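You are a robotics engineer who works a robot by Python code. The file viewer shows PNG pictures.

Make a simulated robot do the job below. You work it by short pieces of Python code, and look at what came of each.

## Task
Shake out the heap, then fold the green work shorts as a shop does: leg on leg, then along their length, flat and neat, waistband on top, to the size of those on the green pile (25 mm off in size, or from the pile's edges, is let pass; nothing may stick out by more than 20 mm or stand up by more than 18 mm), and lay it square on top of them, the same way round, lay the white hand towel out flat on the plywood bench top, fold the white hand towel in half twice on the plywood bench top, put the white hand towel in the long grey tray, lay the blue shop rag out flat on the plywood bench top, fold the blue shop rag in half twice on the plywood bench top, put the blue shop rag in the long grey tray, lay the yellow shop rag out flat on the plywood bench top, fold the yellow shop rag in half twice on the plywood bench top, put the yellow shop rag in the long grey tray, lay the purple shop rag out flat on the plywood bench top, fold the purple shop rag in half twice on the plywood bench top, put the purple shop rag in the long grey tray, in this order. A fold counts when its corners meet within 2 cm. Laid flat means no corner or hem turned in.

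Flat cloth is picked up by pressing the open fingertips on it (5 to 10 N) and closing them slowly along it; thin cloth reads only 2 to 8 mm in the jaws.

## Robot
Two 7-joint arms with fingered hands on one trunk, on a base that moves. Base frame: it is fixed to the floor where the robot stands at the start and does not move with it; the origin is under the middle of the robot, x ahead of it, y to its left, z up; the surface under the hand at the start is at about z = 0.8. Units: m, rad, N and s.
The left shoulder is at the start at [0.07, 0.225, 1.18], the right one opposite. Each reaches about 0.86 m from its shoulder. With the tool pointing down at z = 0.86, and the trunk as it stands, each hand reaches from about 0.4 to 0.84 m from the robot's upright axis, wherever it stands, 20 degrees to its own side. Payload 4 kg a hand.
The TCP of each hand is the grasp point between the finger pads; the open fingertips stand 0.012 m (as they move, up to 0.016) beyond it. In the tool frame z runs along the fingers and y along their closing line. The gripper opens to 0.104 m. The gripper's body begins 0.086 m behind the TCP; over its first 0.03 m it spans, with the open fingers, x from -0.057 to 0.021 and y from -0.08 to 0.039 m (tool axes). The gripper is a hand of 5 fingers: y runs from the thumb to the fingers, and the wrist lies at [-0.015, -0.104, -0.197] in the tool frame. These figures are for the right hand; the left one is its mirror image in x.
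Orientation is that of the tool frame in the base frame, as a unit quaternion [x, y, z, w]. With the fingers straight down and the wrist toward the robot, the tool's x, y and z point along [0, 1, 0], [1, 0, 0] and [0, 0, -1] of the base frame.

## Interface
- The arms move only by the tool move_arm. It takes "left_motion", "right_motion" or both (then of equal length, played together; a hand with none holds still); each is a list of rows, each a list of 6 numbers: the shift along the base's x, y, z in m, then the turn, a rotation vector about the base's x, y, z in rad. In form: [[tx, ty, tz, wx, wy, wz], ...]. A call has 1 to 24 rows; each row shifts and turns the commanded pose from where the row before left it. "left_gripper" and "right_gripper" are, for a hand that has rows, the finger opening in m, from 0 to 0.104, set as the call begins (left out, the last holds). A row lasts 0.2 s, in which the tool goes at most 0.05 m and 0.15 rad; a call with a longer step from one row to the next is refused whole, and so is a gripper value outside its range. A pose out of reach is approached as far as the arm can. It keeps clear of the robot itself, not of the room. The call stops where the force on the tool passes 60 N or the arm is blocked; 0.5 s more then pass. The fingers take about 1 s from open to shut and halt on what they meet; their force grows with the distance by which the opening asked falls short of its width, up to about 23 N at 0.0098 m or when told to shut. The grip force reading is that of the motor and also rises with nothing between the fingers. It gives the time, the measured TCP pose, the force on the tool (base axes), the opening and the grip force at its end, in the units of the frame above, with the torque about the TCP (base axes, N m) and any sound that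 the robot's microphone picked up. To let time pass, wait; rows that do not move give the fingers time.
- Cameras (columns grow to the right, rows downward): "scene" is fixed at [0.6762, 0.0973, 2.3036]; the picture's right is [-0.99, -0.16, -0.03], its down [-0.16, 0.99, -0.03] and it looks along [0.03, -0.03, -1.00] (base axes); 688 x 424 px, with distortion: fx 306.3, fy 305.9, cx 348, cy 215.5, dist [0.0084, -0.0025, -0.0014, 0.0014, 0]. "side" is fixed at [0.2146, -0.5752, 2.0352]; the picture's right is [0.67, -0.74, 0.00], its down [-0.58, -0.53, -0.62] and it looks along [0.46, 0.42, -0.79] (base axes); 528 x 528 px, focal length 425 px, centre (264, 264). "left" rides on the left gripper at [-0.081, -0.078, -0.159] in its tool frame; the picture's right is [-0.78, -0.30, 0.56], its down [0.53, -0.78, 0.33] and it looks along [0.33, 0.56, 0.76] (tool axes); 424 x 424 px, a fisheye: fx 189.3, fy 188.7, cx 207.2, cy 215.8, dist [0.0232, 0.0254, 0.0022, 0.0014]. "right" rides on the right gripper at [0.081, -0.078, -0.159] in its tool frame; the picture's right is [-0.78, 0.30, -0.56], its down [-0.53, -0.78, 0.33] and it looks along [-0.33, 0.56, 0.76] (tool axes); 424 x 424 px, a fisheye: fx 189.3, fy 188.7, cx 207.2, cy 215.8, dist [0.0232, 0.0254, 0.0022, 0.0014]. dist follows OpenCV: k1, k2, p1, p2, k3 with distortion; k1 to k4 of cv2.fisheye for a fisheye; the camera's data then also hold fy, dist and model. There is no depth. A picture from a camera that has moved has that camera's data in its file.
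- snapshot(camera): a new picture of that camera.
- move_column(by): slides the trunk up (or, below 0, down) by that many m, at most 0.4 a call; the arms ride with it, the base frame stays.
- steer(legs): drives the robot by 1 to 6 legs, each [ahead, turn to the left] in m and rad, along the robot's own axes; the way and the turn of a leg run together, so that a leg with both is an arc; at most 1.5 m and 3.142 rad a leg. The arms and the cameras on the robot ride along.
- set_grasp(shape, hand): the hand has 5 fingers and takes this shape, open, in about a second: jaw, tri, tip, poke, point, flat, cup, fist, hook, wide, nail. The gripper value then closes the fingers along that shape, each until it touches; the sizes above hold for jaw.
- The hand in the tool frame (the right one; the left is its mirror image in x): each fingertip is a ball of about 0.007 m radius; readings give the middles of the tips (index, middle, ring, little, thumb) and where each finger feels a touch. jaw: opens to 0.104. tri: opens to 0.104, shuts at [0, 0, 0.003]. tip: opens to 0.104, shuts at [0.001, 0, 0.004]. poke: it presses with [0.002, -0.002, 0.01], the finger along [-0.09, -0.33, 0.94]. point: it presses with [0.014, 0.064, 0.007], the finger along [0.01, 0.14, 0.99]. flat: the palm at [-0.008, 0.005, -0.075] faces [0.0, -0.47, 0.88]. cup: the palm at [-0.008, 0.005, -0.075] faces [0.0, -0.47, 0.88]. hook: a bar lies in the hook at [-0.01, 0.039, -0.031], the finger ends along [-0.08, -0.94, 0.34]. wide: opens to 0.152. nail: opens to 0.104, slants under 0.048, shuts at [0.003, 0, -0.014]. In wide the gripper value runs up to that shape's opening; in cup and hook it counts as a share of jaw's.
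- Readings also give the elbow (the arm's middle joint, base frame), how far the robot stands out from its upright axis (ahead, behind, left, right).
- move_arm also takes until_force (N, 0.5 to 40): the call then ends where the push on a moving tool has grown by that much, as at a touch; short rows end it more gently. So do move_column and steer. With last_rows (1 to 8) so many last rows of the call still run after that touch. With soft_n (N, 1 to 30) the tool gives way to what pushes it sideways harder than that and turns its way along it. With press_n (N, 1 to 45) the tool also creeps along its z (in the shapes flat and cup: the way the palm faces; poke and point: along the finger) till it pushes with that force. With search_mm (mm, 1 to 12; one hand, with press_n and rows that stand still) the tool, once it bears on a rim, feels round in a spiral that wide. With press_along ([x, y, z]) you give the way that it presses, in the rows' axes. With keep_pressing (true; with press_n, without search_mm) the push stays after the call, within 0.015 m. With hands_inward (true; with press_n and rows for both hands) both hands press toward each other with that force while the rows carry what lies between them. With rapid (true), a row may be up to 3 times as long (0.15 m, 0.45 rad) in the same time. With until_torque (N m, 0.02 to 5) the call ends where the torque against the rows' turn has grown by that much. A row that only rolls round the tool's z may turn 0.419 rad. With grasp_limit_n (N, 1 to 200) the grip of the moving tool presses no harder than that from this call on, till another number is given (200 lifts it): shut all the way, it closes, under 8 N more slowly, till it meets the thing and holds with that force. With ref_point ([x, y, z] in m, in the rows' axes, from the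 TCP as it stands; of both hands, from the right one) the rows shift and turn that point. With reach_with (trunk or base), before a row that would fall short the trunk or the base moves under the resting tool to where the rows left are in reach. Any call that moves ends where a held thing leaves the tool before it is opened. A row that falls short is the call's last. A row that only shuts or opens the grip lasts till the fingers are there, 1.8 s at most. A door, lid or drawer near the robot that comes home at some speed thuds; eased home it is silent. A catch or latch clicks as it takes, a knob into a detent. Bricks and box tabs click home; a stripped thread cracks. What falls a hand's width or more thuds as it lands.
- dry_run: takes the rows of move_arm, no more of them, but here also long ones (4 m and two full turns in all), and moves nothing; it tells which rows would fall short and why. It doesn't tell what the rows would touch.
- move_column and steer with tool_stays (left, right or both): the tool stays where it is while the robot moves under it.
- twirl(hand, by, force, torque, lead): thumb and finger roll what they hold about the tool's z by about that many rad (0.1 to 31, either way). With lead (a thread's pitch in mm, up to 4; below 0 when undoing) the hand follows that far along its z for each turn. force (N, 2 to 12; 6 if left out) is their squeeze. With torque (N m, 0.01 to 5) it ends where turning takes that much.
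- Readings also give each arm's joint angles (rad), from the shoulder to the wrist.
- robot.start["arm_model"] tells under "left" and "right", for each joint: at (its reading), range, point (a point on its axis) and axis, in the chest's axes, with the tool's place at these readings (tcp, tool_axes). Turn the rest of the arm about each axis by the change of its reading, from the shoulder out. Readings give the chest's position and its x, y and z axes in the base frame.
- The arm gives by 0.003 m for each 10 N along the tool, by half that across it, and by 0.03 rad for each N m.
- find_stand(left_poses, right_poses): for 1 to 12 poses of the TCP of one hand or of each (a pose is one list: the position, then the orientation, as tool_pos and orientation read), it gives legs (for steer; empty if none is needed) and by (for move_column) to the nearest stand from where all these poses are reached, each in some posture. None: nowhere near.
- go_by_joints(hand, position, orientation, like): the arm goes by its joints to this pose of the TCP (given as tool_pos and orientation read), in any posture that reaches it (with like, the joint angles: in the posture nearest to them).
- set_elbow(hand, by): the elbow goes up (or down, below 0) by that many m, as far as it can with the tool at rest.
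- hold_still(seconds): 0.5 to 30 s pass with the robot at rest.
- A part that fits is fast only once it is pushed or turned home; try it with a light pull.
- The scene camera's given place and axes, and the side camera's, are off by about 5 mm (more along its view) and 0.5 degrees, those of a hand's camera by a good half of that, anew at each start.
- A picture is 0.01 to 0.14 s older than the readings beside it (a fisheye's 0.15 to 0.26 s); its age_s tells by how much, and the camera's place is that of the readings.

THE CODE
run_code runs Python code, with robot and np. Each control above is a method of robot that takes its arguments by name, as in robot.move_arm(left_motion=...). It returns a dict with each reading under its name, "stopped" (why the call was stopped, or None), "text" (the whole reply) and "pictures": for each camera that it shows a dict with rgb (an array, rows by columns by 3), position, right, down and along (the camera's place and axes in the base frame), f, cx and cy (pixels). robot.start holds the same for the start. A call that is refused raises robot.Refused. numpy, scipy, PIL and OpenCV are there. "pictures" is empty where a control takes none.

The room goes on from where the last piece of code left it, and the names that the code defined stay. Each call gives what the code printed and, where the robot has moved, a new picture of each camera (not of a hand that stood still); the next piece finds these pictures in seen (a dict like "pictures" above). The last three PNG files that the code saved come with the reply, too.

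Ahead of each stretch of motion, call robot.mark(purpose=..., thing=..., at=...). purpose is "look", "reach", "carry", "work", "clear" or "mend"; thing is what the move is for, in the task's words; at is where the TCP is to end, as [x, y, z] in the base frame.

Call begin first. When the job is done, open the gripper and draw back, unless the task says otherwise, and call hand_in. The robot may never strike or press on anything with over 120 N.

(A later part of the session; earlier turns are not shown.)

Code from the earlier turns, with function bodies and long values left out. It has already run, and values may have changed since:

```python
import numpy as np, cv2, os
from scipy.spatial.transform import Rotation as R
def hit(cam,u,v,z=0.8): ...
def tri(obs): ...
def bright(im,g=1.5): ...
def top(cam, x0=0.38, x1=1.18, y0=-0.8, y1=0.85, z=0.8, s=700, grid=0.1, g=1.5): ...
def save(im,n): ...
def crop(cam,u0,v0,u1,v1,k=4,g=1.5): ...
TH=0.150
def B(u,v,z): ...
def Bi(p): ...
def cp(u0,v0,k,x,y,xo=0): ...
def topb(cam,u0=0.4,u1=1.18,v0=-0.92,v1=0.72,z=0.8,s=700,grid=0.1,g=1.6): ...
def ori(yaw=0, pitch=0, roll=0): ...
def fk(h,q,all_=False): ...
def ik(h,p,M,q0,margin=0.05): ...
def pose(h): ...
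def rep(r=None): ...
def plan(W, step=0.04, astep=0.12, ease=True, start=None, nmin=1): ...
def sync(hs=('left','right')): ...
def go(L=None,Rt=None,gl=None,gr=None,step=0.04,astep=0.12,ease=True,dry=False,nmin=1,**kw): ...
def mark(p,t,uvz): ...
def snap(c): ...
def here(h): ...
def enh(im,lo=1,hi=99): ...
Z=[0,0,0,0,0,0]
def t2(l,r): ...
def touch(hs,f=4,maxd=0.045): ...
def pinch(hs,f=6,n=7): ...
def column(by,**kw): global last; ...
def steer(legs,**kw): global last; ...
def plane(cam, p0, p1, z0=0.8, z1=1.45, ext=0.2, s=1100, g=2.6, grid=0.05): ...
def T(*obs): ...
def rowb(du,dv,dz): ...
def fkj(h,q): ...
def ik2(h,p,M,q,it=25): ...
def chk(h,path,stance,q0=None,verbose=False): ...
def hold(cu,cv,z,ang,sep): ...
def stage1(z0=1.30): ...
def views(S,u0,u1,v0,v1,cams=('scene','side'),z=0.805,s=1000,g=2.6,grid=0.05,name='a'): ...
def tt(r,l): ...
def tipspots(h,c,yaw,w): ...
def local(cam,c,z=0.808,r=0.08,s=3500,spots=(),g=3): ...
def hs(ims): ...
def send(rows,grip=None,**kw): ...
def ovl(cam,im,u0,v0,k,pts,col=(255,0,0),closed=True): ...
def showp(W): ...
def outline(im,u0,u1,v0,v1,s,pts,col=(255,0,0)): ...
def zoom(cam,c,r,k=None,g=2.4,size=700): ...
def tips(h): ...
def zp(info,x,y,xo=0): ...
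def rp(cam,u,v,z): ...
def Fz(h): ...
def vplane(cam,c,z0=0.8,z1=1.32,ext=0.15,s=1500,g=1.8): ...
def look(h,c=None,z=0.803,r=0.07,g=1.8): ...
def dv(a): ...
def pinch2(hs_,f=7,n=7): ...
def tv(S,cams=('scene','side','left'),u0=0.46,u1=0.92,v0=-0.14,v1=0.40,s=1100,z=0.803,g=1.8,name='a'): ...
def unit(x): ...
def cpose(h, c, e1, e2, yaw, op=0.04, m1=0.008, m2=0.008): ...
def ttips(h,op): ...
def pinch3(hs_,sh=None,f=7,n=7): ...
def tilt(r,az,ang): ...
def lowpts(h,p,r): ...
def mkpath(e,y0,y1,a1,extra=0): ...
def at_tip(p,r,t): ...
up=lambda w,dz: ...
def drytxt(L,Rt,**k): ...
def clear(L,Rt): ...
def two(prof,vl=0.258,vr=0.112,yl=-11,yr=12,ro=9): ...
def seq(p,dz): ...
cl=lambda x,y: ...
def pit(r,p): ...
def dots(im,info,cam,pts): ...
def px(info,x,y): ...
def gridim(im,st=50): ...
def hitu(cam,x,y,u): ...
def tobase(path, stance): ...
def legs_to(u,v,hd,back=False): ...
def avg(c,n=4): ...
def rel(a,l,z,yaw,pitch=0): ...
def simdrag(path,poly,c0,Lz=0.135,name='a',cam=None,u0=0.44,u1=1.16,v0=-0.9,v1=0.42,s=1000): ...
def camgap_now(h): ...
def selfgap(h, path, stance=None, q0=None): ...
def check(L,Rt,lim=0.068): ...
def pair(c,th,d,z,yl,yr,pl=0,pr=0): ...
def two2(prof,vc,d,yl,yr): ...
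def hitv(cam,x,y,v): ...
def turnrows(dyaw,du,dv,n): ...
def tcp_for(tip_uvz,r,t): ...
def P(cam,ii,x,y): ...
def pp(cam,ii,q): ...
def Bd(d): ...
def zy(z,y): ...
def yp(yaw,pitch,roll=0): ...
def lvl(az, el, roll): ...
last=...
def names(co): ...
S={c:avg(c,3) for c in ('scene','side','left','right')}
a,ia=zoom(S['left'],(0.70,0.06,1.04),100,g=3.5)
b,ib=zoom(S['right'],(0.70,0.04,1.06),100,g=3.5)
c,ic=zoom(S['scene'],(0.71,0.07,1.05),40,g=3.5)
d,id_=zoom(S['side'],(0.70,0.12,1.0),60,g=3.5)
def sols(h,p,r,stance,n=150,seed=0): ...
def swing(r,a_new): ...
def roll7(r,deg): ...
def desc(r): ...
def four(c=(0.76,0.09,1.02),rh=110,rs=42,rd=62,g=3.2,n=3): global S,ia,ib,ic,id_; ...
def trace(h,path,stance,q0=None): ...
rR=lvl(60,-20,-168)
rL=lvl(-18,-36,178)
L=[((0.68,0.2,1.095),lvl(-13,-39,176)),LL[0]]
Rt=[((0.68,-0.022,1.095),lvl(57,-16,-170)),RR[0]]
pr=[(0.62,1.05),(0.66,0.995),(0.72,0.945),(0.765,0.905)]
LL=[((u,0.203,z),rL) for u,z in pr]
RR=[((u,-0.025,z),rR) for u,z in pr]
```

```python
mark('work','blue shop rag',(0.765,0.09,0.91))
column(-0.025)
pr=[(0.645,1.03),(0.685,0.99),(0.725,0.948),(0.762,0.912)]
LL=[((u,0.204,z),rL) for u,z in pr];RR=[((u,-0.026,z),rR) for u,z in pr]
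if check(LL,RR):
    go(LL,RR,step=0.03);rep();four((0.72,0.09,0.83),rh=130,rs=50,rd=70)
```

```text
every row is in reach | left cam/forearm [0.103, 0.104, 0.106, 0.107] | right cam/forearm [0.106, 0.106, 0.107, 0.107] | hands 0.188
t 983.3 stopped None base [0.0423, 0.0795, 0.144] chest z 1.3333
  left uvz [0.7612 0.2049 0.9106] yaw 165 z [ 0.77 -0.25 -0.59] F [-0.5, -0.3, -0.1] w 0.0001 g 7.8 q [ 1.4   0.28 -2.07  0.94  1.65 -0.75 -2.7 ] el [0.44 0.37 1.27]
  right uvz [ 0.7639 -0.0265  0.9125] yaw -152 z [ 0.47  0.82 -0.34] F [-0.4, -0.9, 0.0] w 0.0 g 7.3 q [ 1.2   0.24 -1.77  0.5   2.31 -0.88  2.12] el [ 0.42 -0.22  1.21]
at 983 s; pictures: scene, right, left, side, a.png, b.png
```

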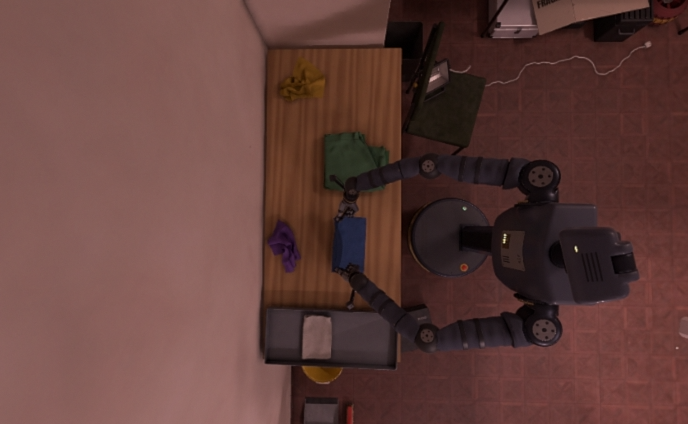

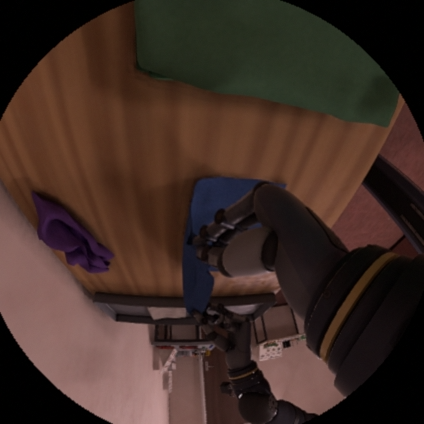

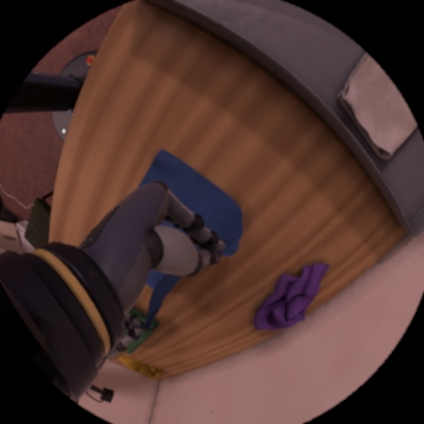

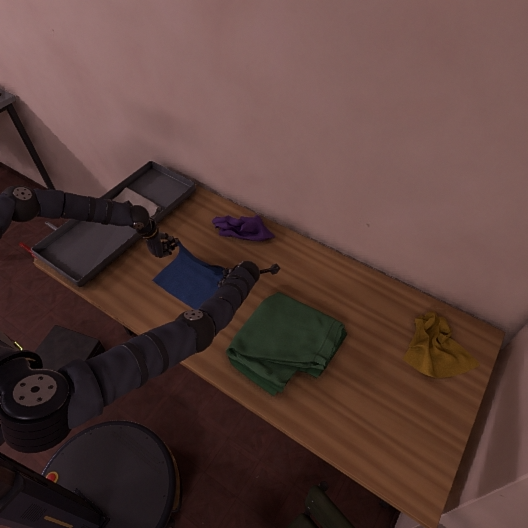

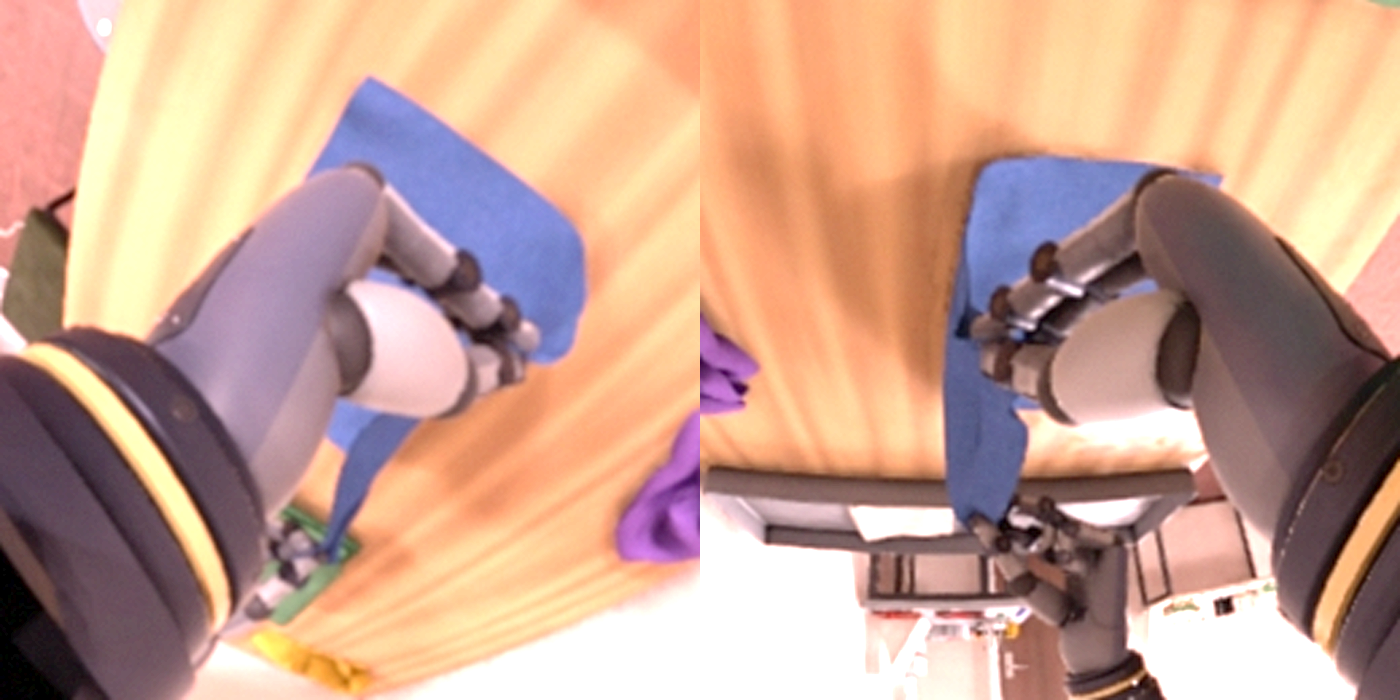

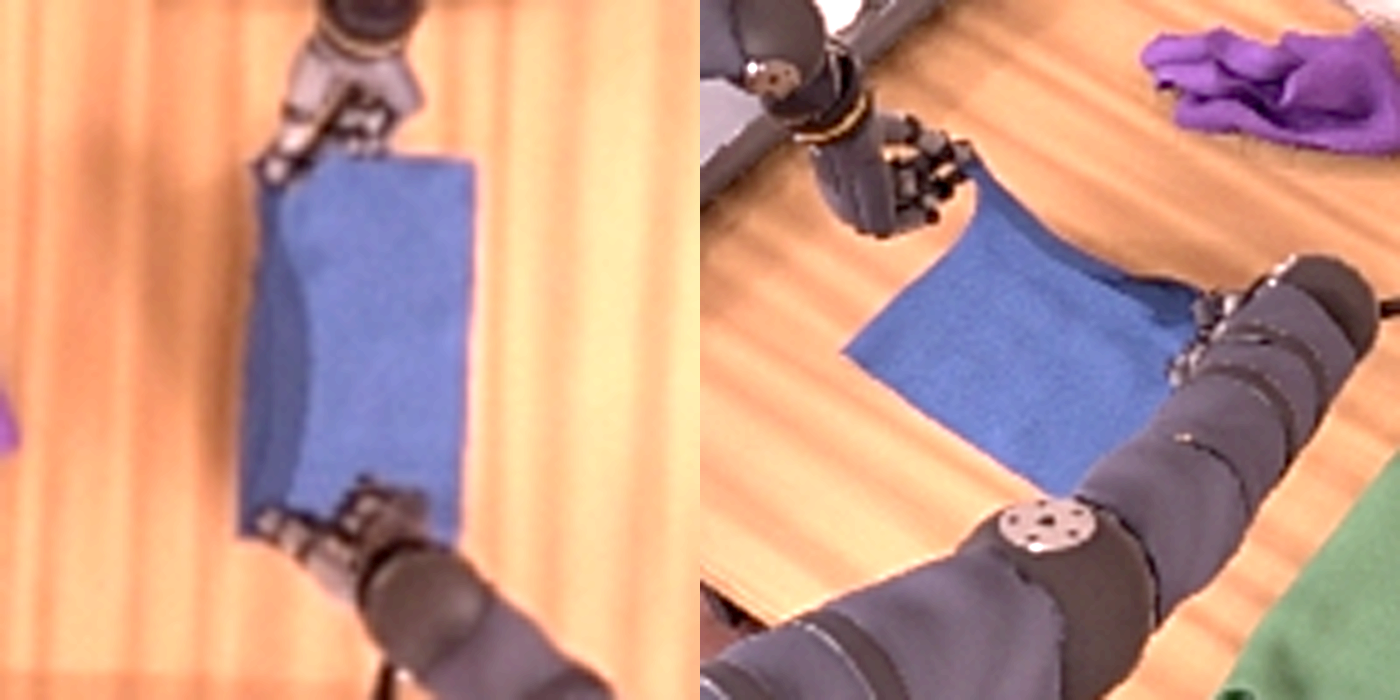

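```python
print('LL',Bi(hit(S['left'],*px(ia,368,76),0.802)).round(4),Bi(hit(S['side'],*px(id_,141,352),0.802)).round(4))
print('RL',Bi(hit(S['right'],*px(ib,522,176),0.802)).round(4),Bi(hit(S['scene'],*px(ic,474,162),0.802)).round(4))
print('L side',Bi(hit(S['left'],*px(ia,560,205),0.802)).round(4),'R side',Bi(hit(S['right'],*px(ib,330,156),0.802)).round(4))
print(tips('left')[[0,1,4]].round(3),tips('right')[[0,1,4]].round(3))
a,ja=zoom(S['right'],(0.765,0.2,0.91),30,g=3.5);b,jb=zoom(S['left'],(0.765,-0.025,0.91),30,g=3.5);save(hs([a,b]),'a')
a,jc=zoom(S['left'],(0.765,0.2,0.91),35,g=3.5);b,jd=zoom(S['right'],(0.765,-0.025,0.91),35,g=3.5);save(hs([a,b]),'b')
```

```text
LL [0.6446 0.2335 0.802 ] [0.6512 0.2346 0.802 ]
RL [ 0.6347 -0.0384  0.802 ] [ 0.6383 -0.0408  0.802 ]
L side [0.7706 0.2336 0.802 ] R side [ 0.7469 -0.0442  0.802 ]
[[0.767 0.211 0.912]
 [0.762 0.198 0.906]
 [0.768 0.199 0.915]] [[ 0.773 -0.03   0.907]
 [ 0.759 -0.017  0.915]
 [ 0.769 -0.024  0.916]]
at 983 s; pictures: a.png, b.png
```

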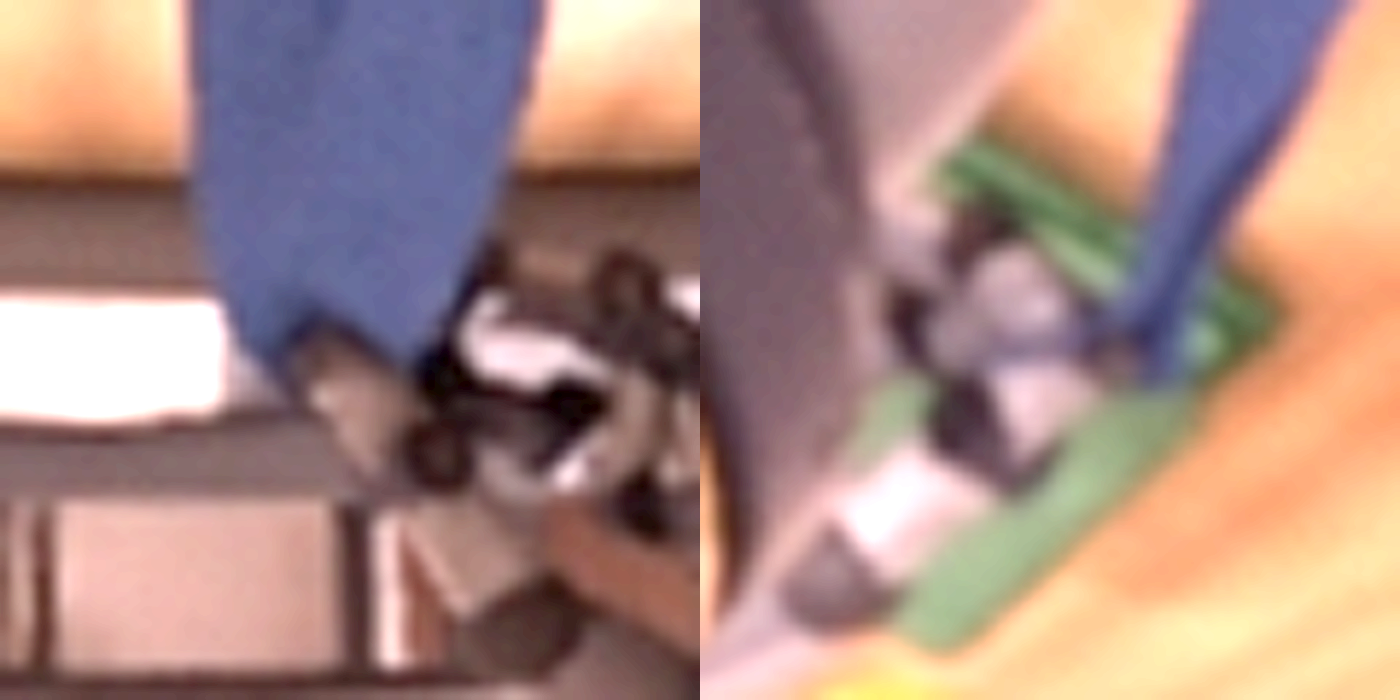

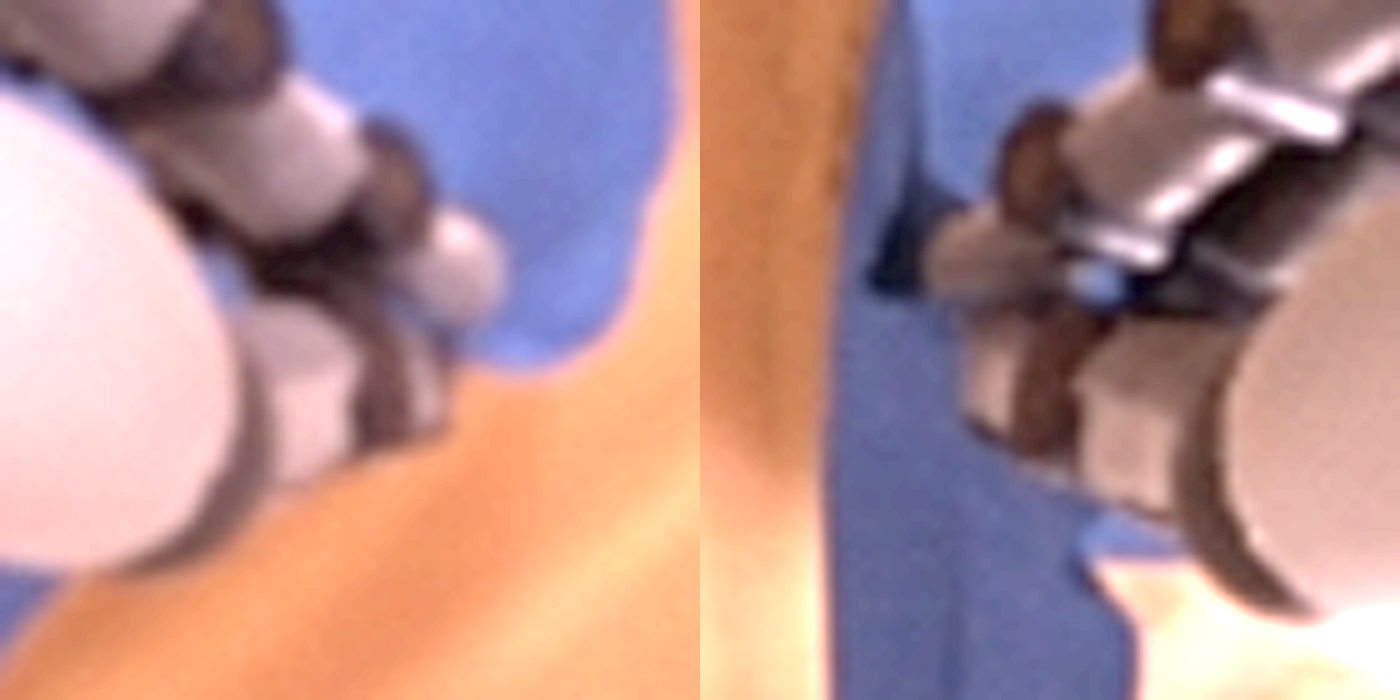

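```python
mark('work','blue shop rag',(0.67,0.095,0.86))
pr=[(0.725,0.908,0.210,-0.027),(0.695,0.886,0.213,-0.028),(0.676,0.862,0.215,-0.028)]
LL=[((u,vl,z),rL) for u,z,vl,vr in pr];RR=[((u-0.008,vr,z),rR) for u,z,vl,vr in pr]
if check(LL,RR):
    go(LL,RR,step=0.02);rep();four((0.70,0.09,0.83),rh=130,rs=45,rd=65)
```

```text
every row is in reach | left cam/forearm [0.107, 0.107, 0.107] | right cam/forearm [0.107, 0.107, 0.107] | hands 0.192
t 985.3 stopped None base [0.0423, 0.0795, 0.144] chest z 1.3344
  left uvz [0.6746 0.2159 0.8595] yaw 165 z [ 0.77 -0.25 -0.58] F [-0.5, -0.2, -0.9] w 0.0001 g 8.2 q [ 1.36  0.42 -2.16  1.3   1.28 -0.64 -2.28] el [0.43 0.41 1.26]
  right uvz [ 0.6685 -0.0284  0.8607] yaw -152 z [ 0.47  0.82 -0.34] F [0.1, 0.4, -0.1] w 0.0 g 8.2 q [ 1.18  0.5  -1.93  1.07  2.21 -0.53  2.33] el [ 0.39 -0.3   1.21]
at 986 s; pictures: scene, right, left, side, a.png, b.png
```

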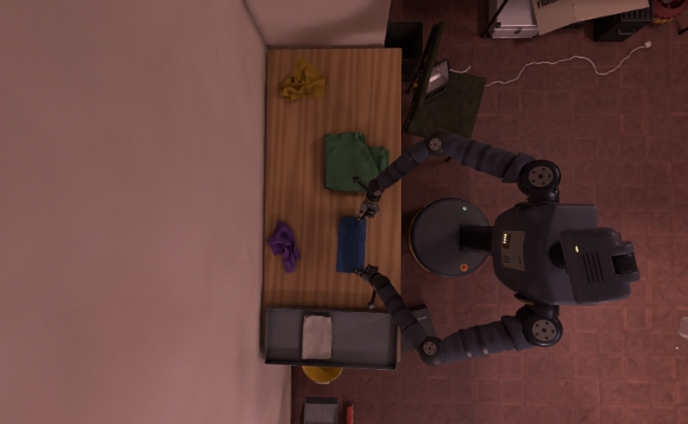

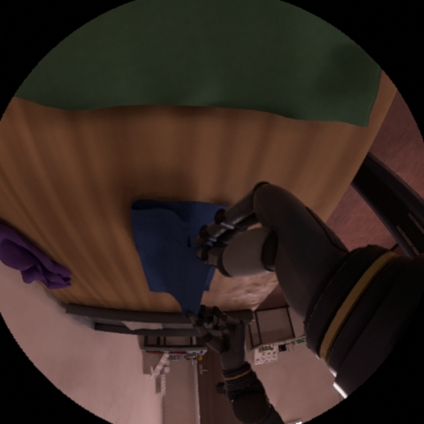

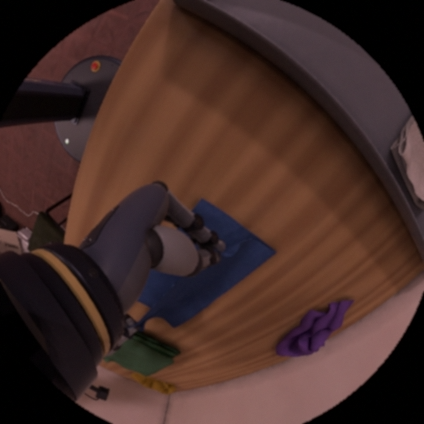

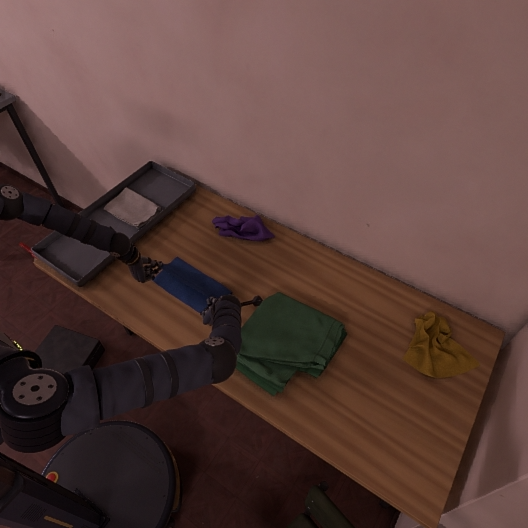

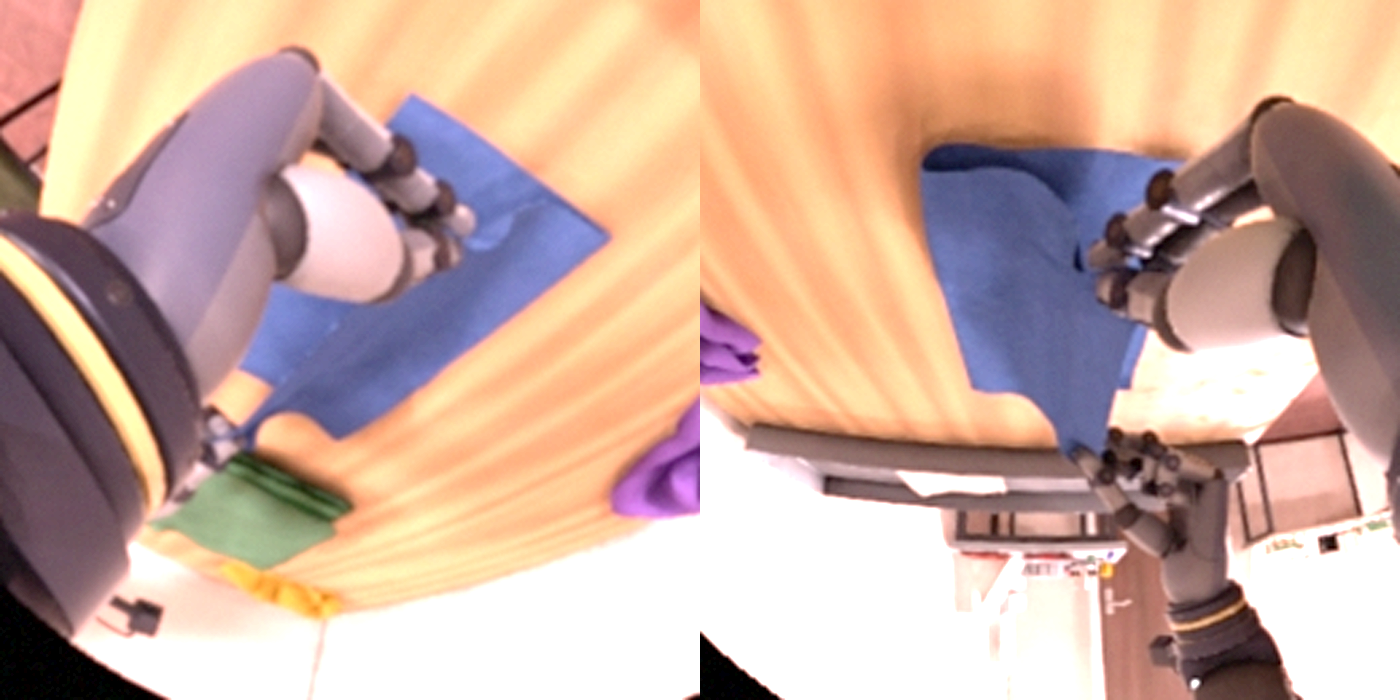

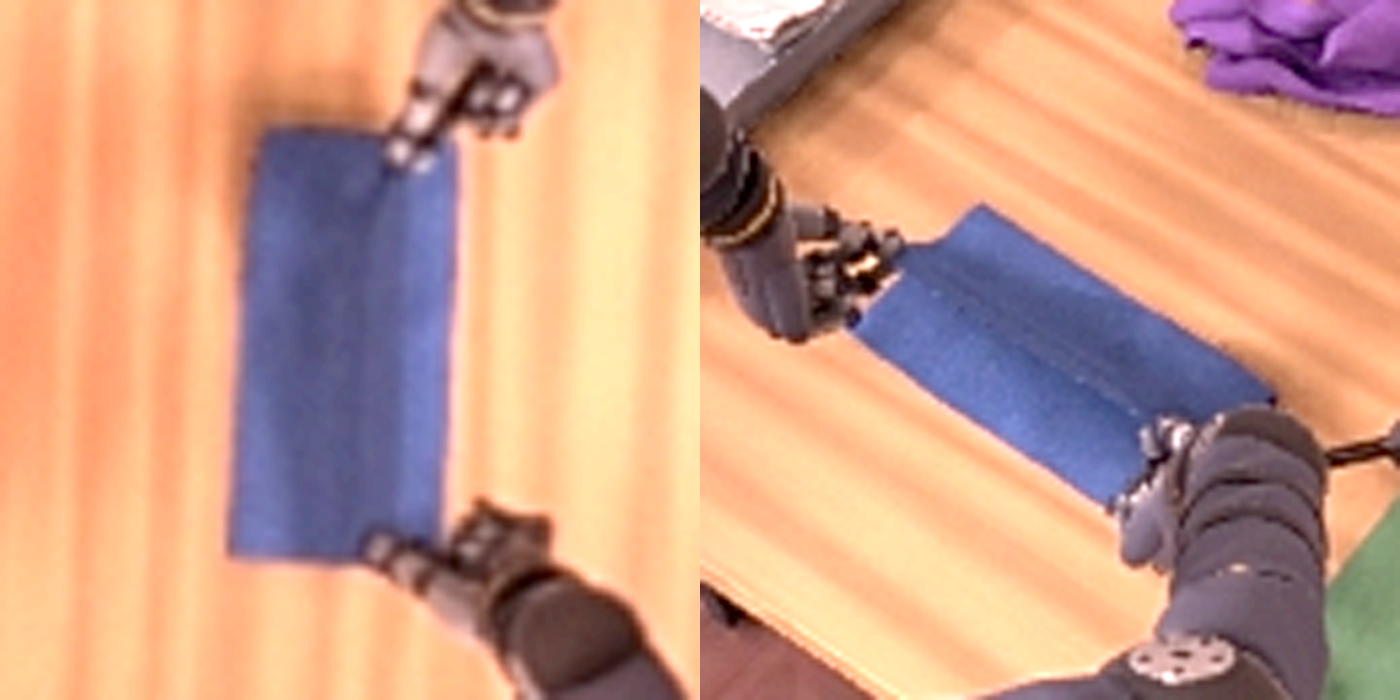

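```python
print('LL',Bi(hit(S['left'],*px(ia,411,94),0.802)).round(4),'Lfold',Bi(hit(S['left'],*px(ia,612,237),0.806)).round(4),T(P(S['left'],ia,612,237),P(S['side'],id_,281,204)))
print('Rfold',Bi(hit(S['right'],*px(ib,222,163),0.808)).round(4),T(P(S['right'],ib,222,163),P(S['scene'],ic,265,135)))
print('scene',[Bi(hit(S['scene'],*px(ic,x,y),0.804)).round(4)[:2].tolist() for x,y in [(228,556),(262,135),(456,145),(440,535)]])
```

```text
LL [0.643  0.2338 0.802 ] Lfold [0.7691 0.2326 0.806 ] (array([0.7787, 0.2301, 0.8012]), array([0.0051, 0.0051]))
Rfold [ 0.7542 -0.0403  0.808 ] (array([ 0.7562, -0.0427,  0.8097]), array([0.0028, 0.0028]))
scene [[0.7804, 0.2209], [0.7609, -0.0438], [0.6388, -0.0383], [0.6476, 0.2063]]
at 986 s; pictures: none, as the robot has not moved
```

```python
mark('work','blue shop rag',(0.652,0.095,0.83))
LL=[((0.665,0.218,0.845),rL),((0.659,0.220,0.829),lvl(-22,-36,178))];RR=[((0.655,-0.029,0.846),rR),((0.647,-0.029,0.830),lvl(58,-22,-168))]
if check(LL,RR):
    go(LL,RR,step=0.012);rep();four((0.68,0.09,0.81),rh=110,rs=40,rd=55,n=4)
    print(tips('left').round(3),tips('right').round(3))
```

```text
every row is in reach | left cam/forearm [0.107, 0.107] | right cam/forearm [0.107, 0.106] | hands 0.205
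t 987.6 stopped None base [0.0423, 0.0795, 0.144] chest z 1.3316
  left uvz [0.6599 0.2184 0.8318] yaw 161 z [ 0.75 -0.3  -0.59] F [1.1, -3.2, 0.1] w 0.0001 g 8.3 q [ 1.29  0.45 -2.13  1.29  1.22 -0.6  -2.35] el [0.41 0.42 1.24]
  right uvz [ 0.6458 -0.0287  0.829 ] yaw -151 z [ 0.49  0.79 -0.37] F [-0.7, 1.4, 0.6] w 0.0 g 7.7 q [ 1.16  0.49 -2.    1.1   2.17 -0.45  2.41] el [ 0.39 -0.29  1.2 ]
[[0.667 0.224 0.833]
 [0.659 0.209 0.828]
 [0.603 0.214 0.874]
 [0.597 0.204 0.878]
 [0.666 0.212 0.836]] [[ 0.654 -0.032  0.823]
 [ 0.641 -0.02   0.831]
 [ 0.596 -0.065  0.863]
 [ 0.584 -0.063  0.867]
 [ 0.651 -0.027  0.832]]
at 988 s; pictures: scene, right, left, side, a.png, b.png
```

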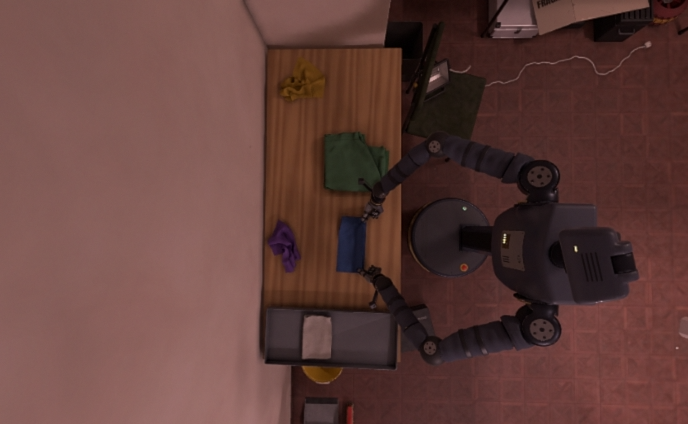

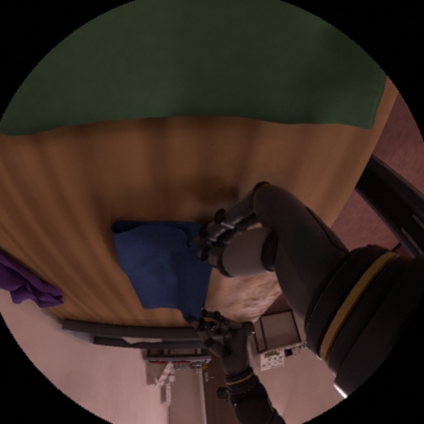

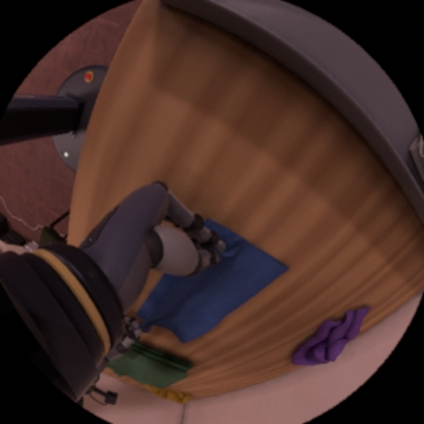

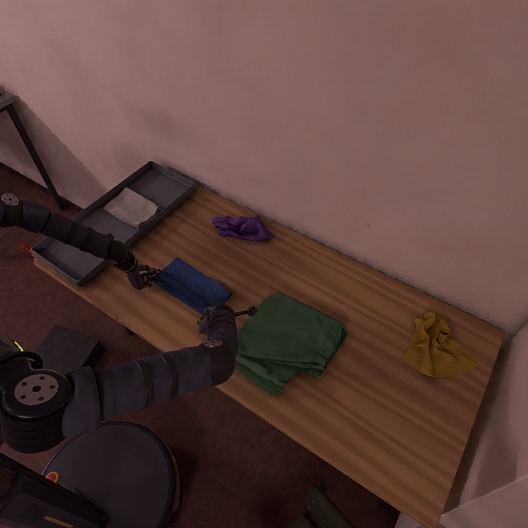

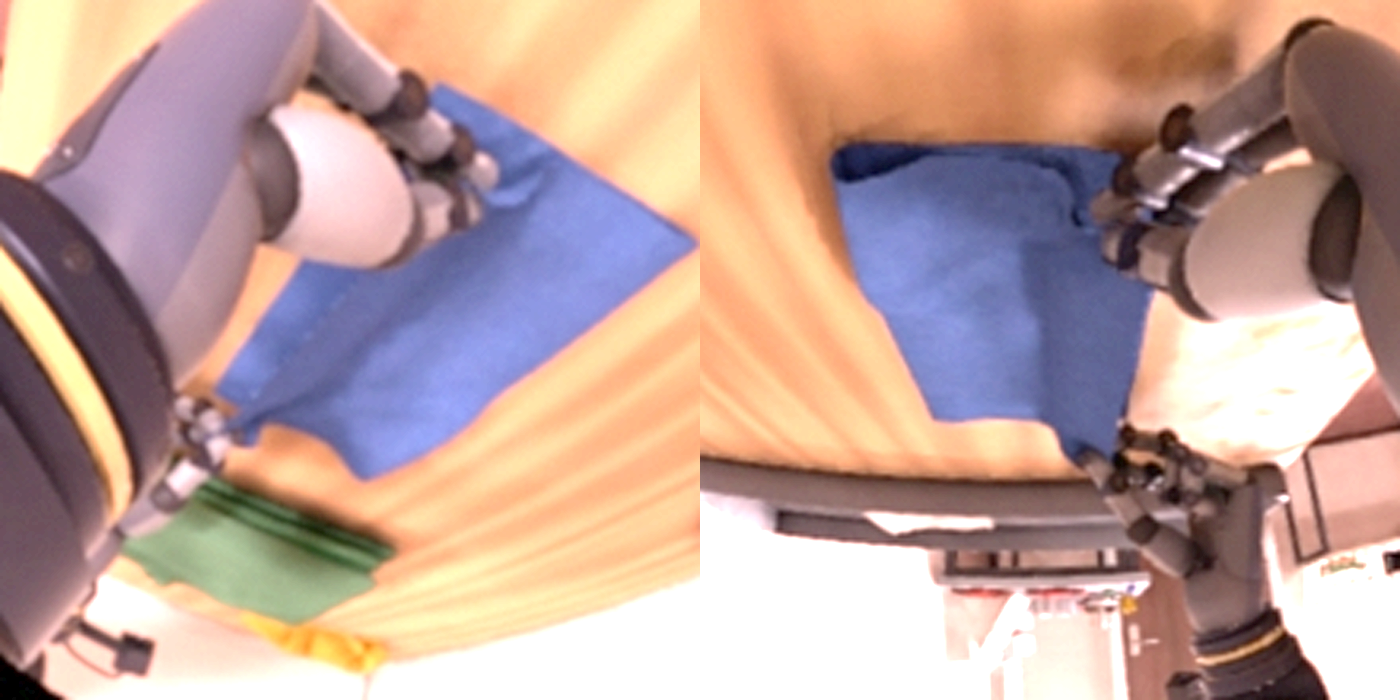

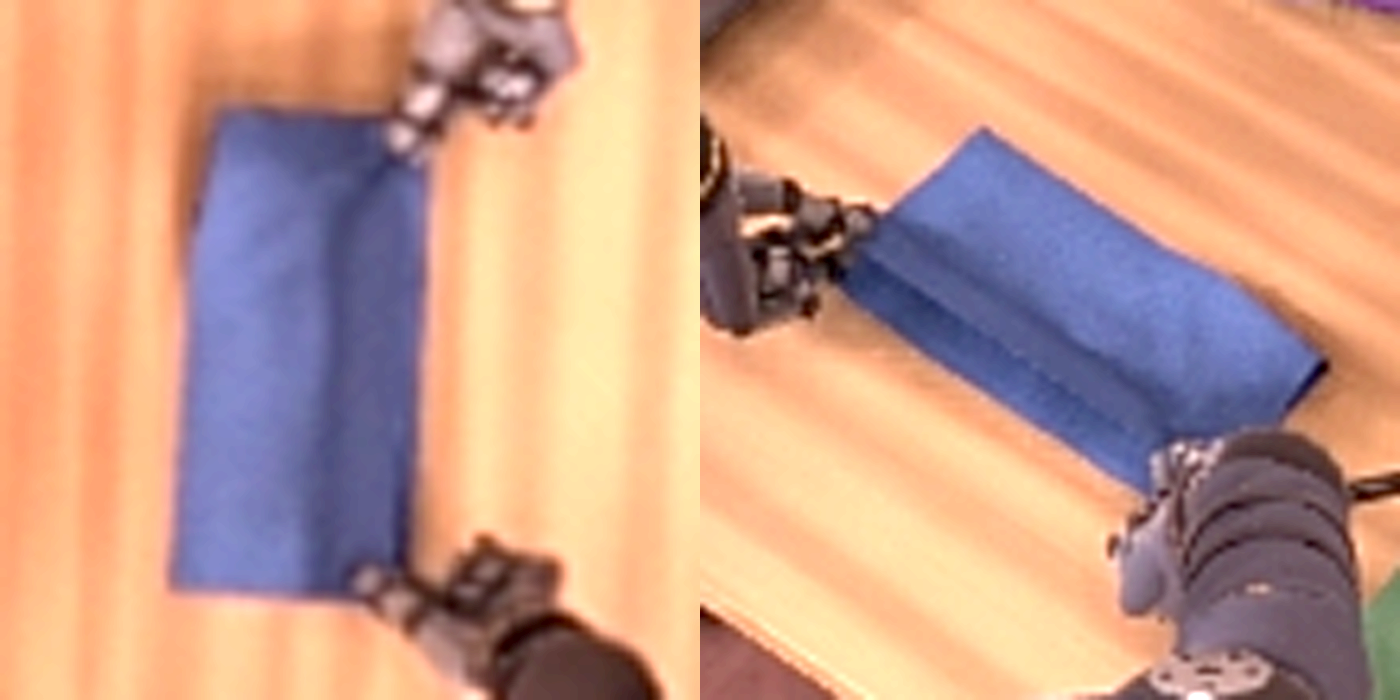

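```python
mark('clear','blue shop rag',(0.61,0.095,0.84))
send({'left':[rowb(0,-0.001,0),Z,Z],'right':[rowb(0,0.001,0),Z,Z]},{'left':0.022,'right':0.022})
LL=[((0.64,0.227,0.831),None),((0.61,0.24,0.845),None)];RR=[((0.632,-0.043,0.830),None),((0.61,-0.065,0.85),None)]
go(LL,RR,step=0.015);rep();four((0.68,0.09,0.81),rh=110,rs=40,rd=55,n=4)
```

```text
!! off right [0.0058 0.0028 0.006 ] 0.005
t: 989.3
left_tool_pos: [0.6193, 0.3156, 0.8308]
left_orientation: [-0.564, 0.69, -0.361, 0.277]
left_contact_force: [0.0, 0.8, 0.3]
left_mean force: [0.05, 0.22, 0.15]
left_ft_torque: [-0.02, 0.03, -0.01]
left_width: 0.023
left_finger_force: 0.0
left_shape: tri
left_fingertips: [[-0.0095, 0.0176, 0.0038], [0.009, 0.0186, 0.0037], [0.0244, -0.0075, -0.0564], [0.0365, -0.008, -0.0618], [0.0002, -0.
!! off right [-0.0046 -0.0024 -0.0067] 0.005
t: 991.6
left_tool_pos: [0.5669, 0.3295, 0.8441]
left_orientation: [-0.564, 0.689, -0.36, 0.277]
left_contact_force: [-0.3, 0.6, 0.7]
left_ft_torque: [-0.01, 0.02, -0.03]
left_width: 0.0227
left_finger_force: 0.0
left_shape: tri
left_fingertips: [[-0.0095, 0.0176, 0.0038], [0.0074, 0.0174, 0.0044], [0.0244, -0.0075, -0.0564], [0.0365, -0.008, -0.0618], [0.0002, -0.0196, 0.0032]]
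left_joint angles:
t 991.6 stopped None base [0.0423, 0.0795, 0.144] chest z 1.3325
  left uvz [0.6098 0.2411 0.8441] yaw 161 z [ 0.75 -0.3  -0.59] F [-0.3, 0.6, 0.7] w 0.0227 g 0.0 q [ 1.32  0.6  -2.15  1.54  1.   -0.64 -2.15] el [0.4  0.47 1.25]
  right uvz [ 0.6054 -0.0674  0.8433] yaw -151 z [ 0.49  0.79 -0.37] F [0.2, 0.2, 0.2] w 0.0233 g 0.0 q [ 1.24  0.65 -2.12  1.35  2.12 -0.34  2.48] el [ 0.37 -0.34  1.24]
at 992 s; pictures: scene, right, left, side, a.png, b.png
```

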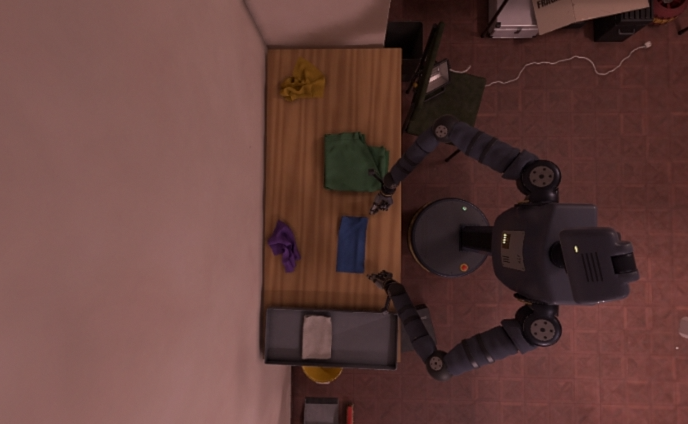

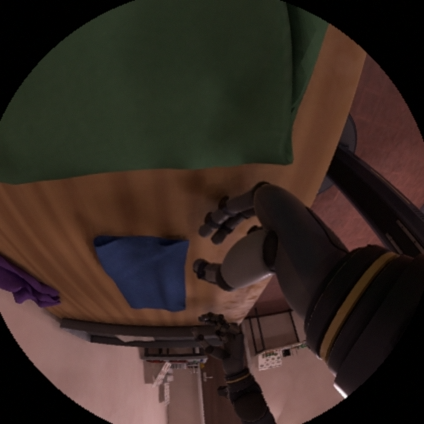

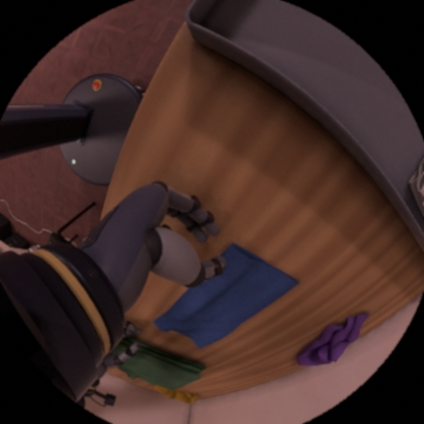

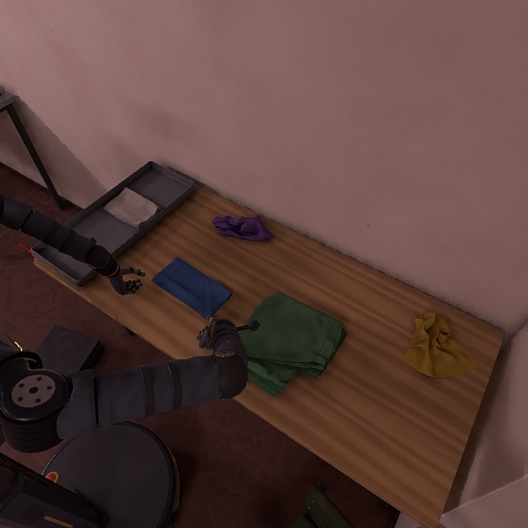

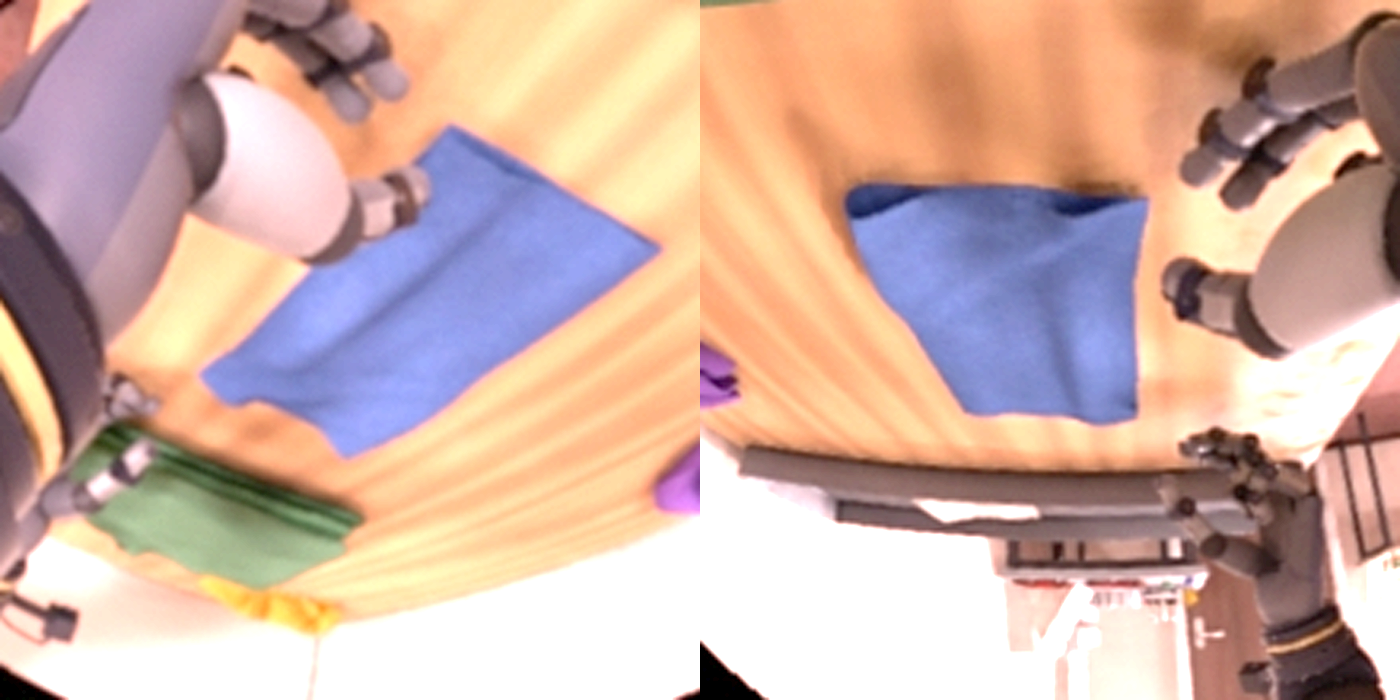

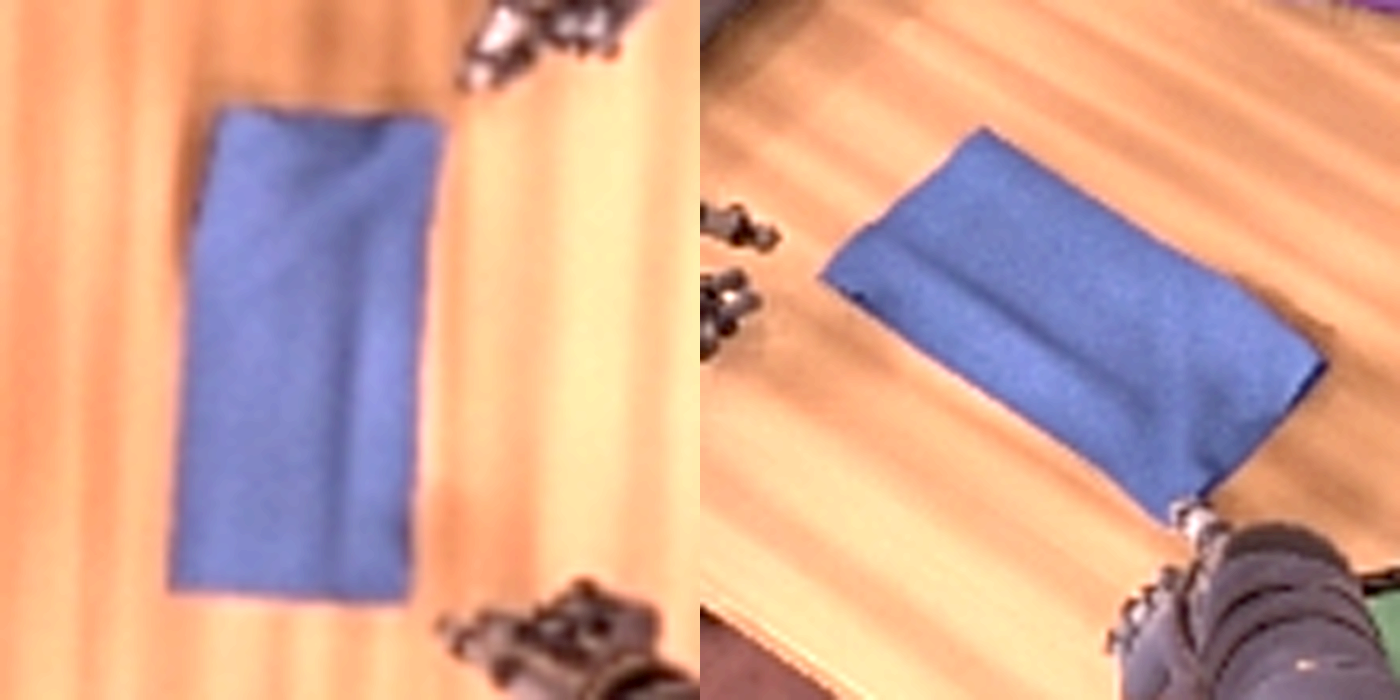

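```python
a,ja=zoom(S['left'],(0.66,0.225,0.81),35,g=3);b,jb=zoom(S['right'],(0.65,-0.035,0.81),35,g=3);save(hs([a,b]),'a')
print('L corner',T(P(S['left'],ia,449,124),P(S['side'],id_,120,276),P(S['scene'],ic,410,603)))
print('R corner',T(P(S['right'],ib,447,198),P(S['scene'],ic,445,122),P(S['left'],ia,201,375)))
print('R fold',T(P(S['right'],ib,150,205),P(S['scene'],ic,218,112)),Bi(hit(S['right'],*px(ib,155,185),0.802)).round(4))
print('L fold',T(P(S['left'],ia,661,246),P(S['scene'],ic,167,592),P(S['side'],id_,283,126)))
tv(S,cams=('scene','left','right'),u0=0.58,u1=0.84,v0=-0.1,v1=0.28,s=1500,name='b')
```

```text
L corner (array([0.6461, 0.2329, 0.7977]), array([0.006 , 0.0068, 0.0056]))
R corner (array([ 0.6259, -0.0367,  0.7964]), array([0.0059, 0.0055, 0.0047]))
R fold (array([ 0.7508, -0.044 ,  0.8089]), array([0.0046, 0.0046])) [ 0.7446 -0.0465  0.802 ]
L fold (array([0.782 , 0.2284, 0.7938]), array([0.0066, 0.0051, 0.0085]))
at 992 s; pictures: a.png, b.png
```

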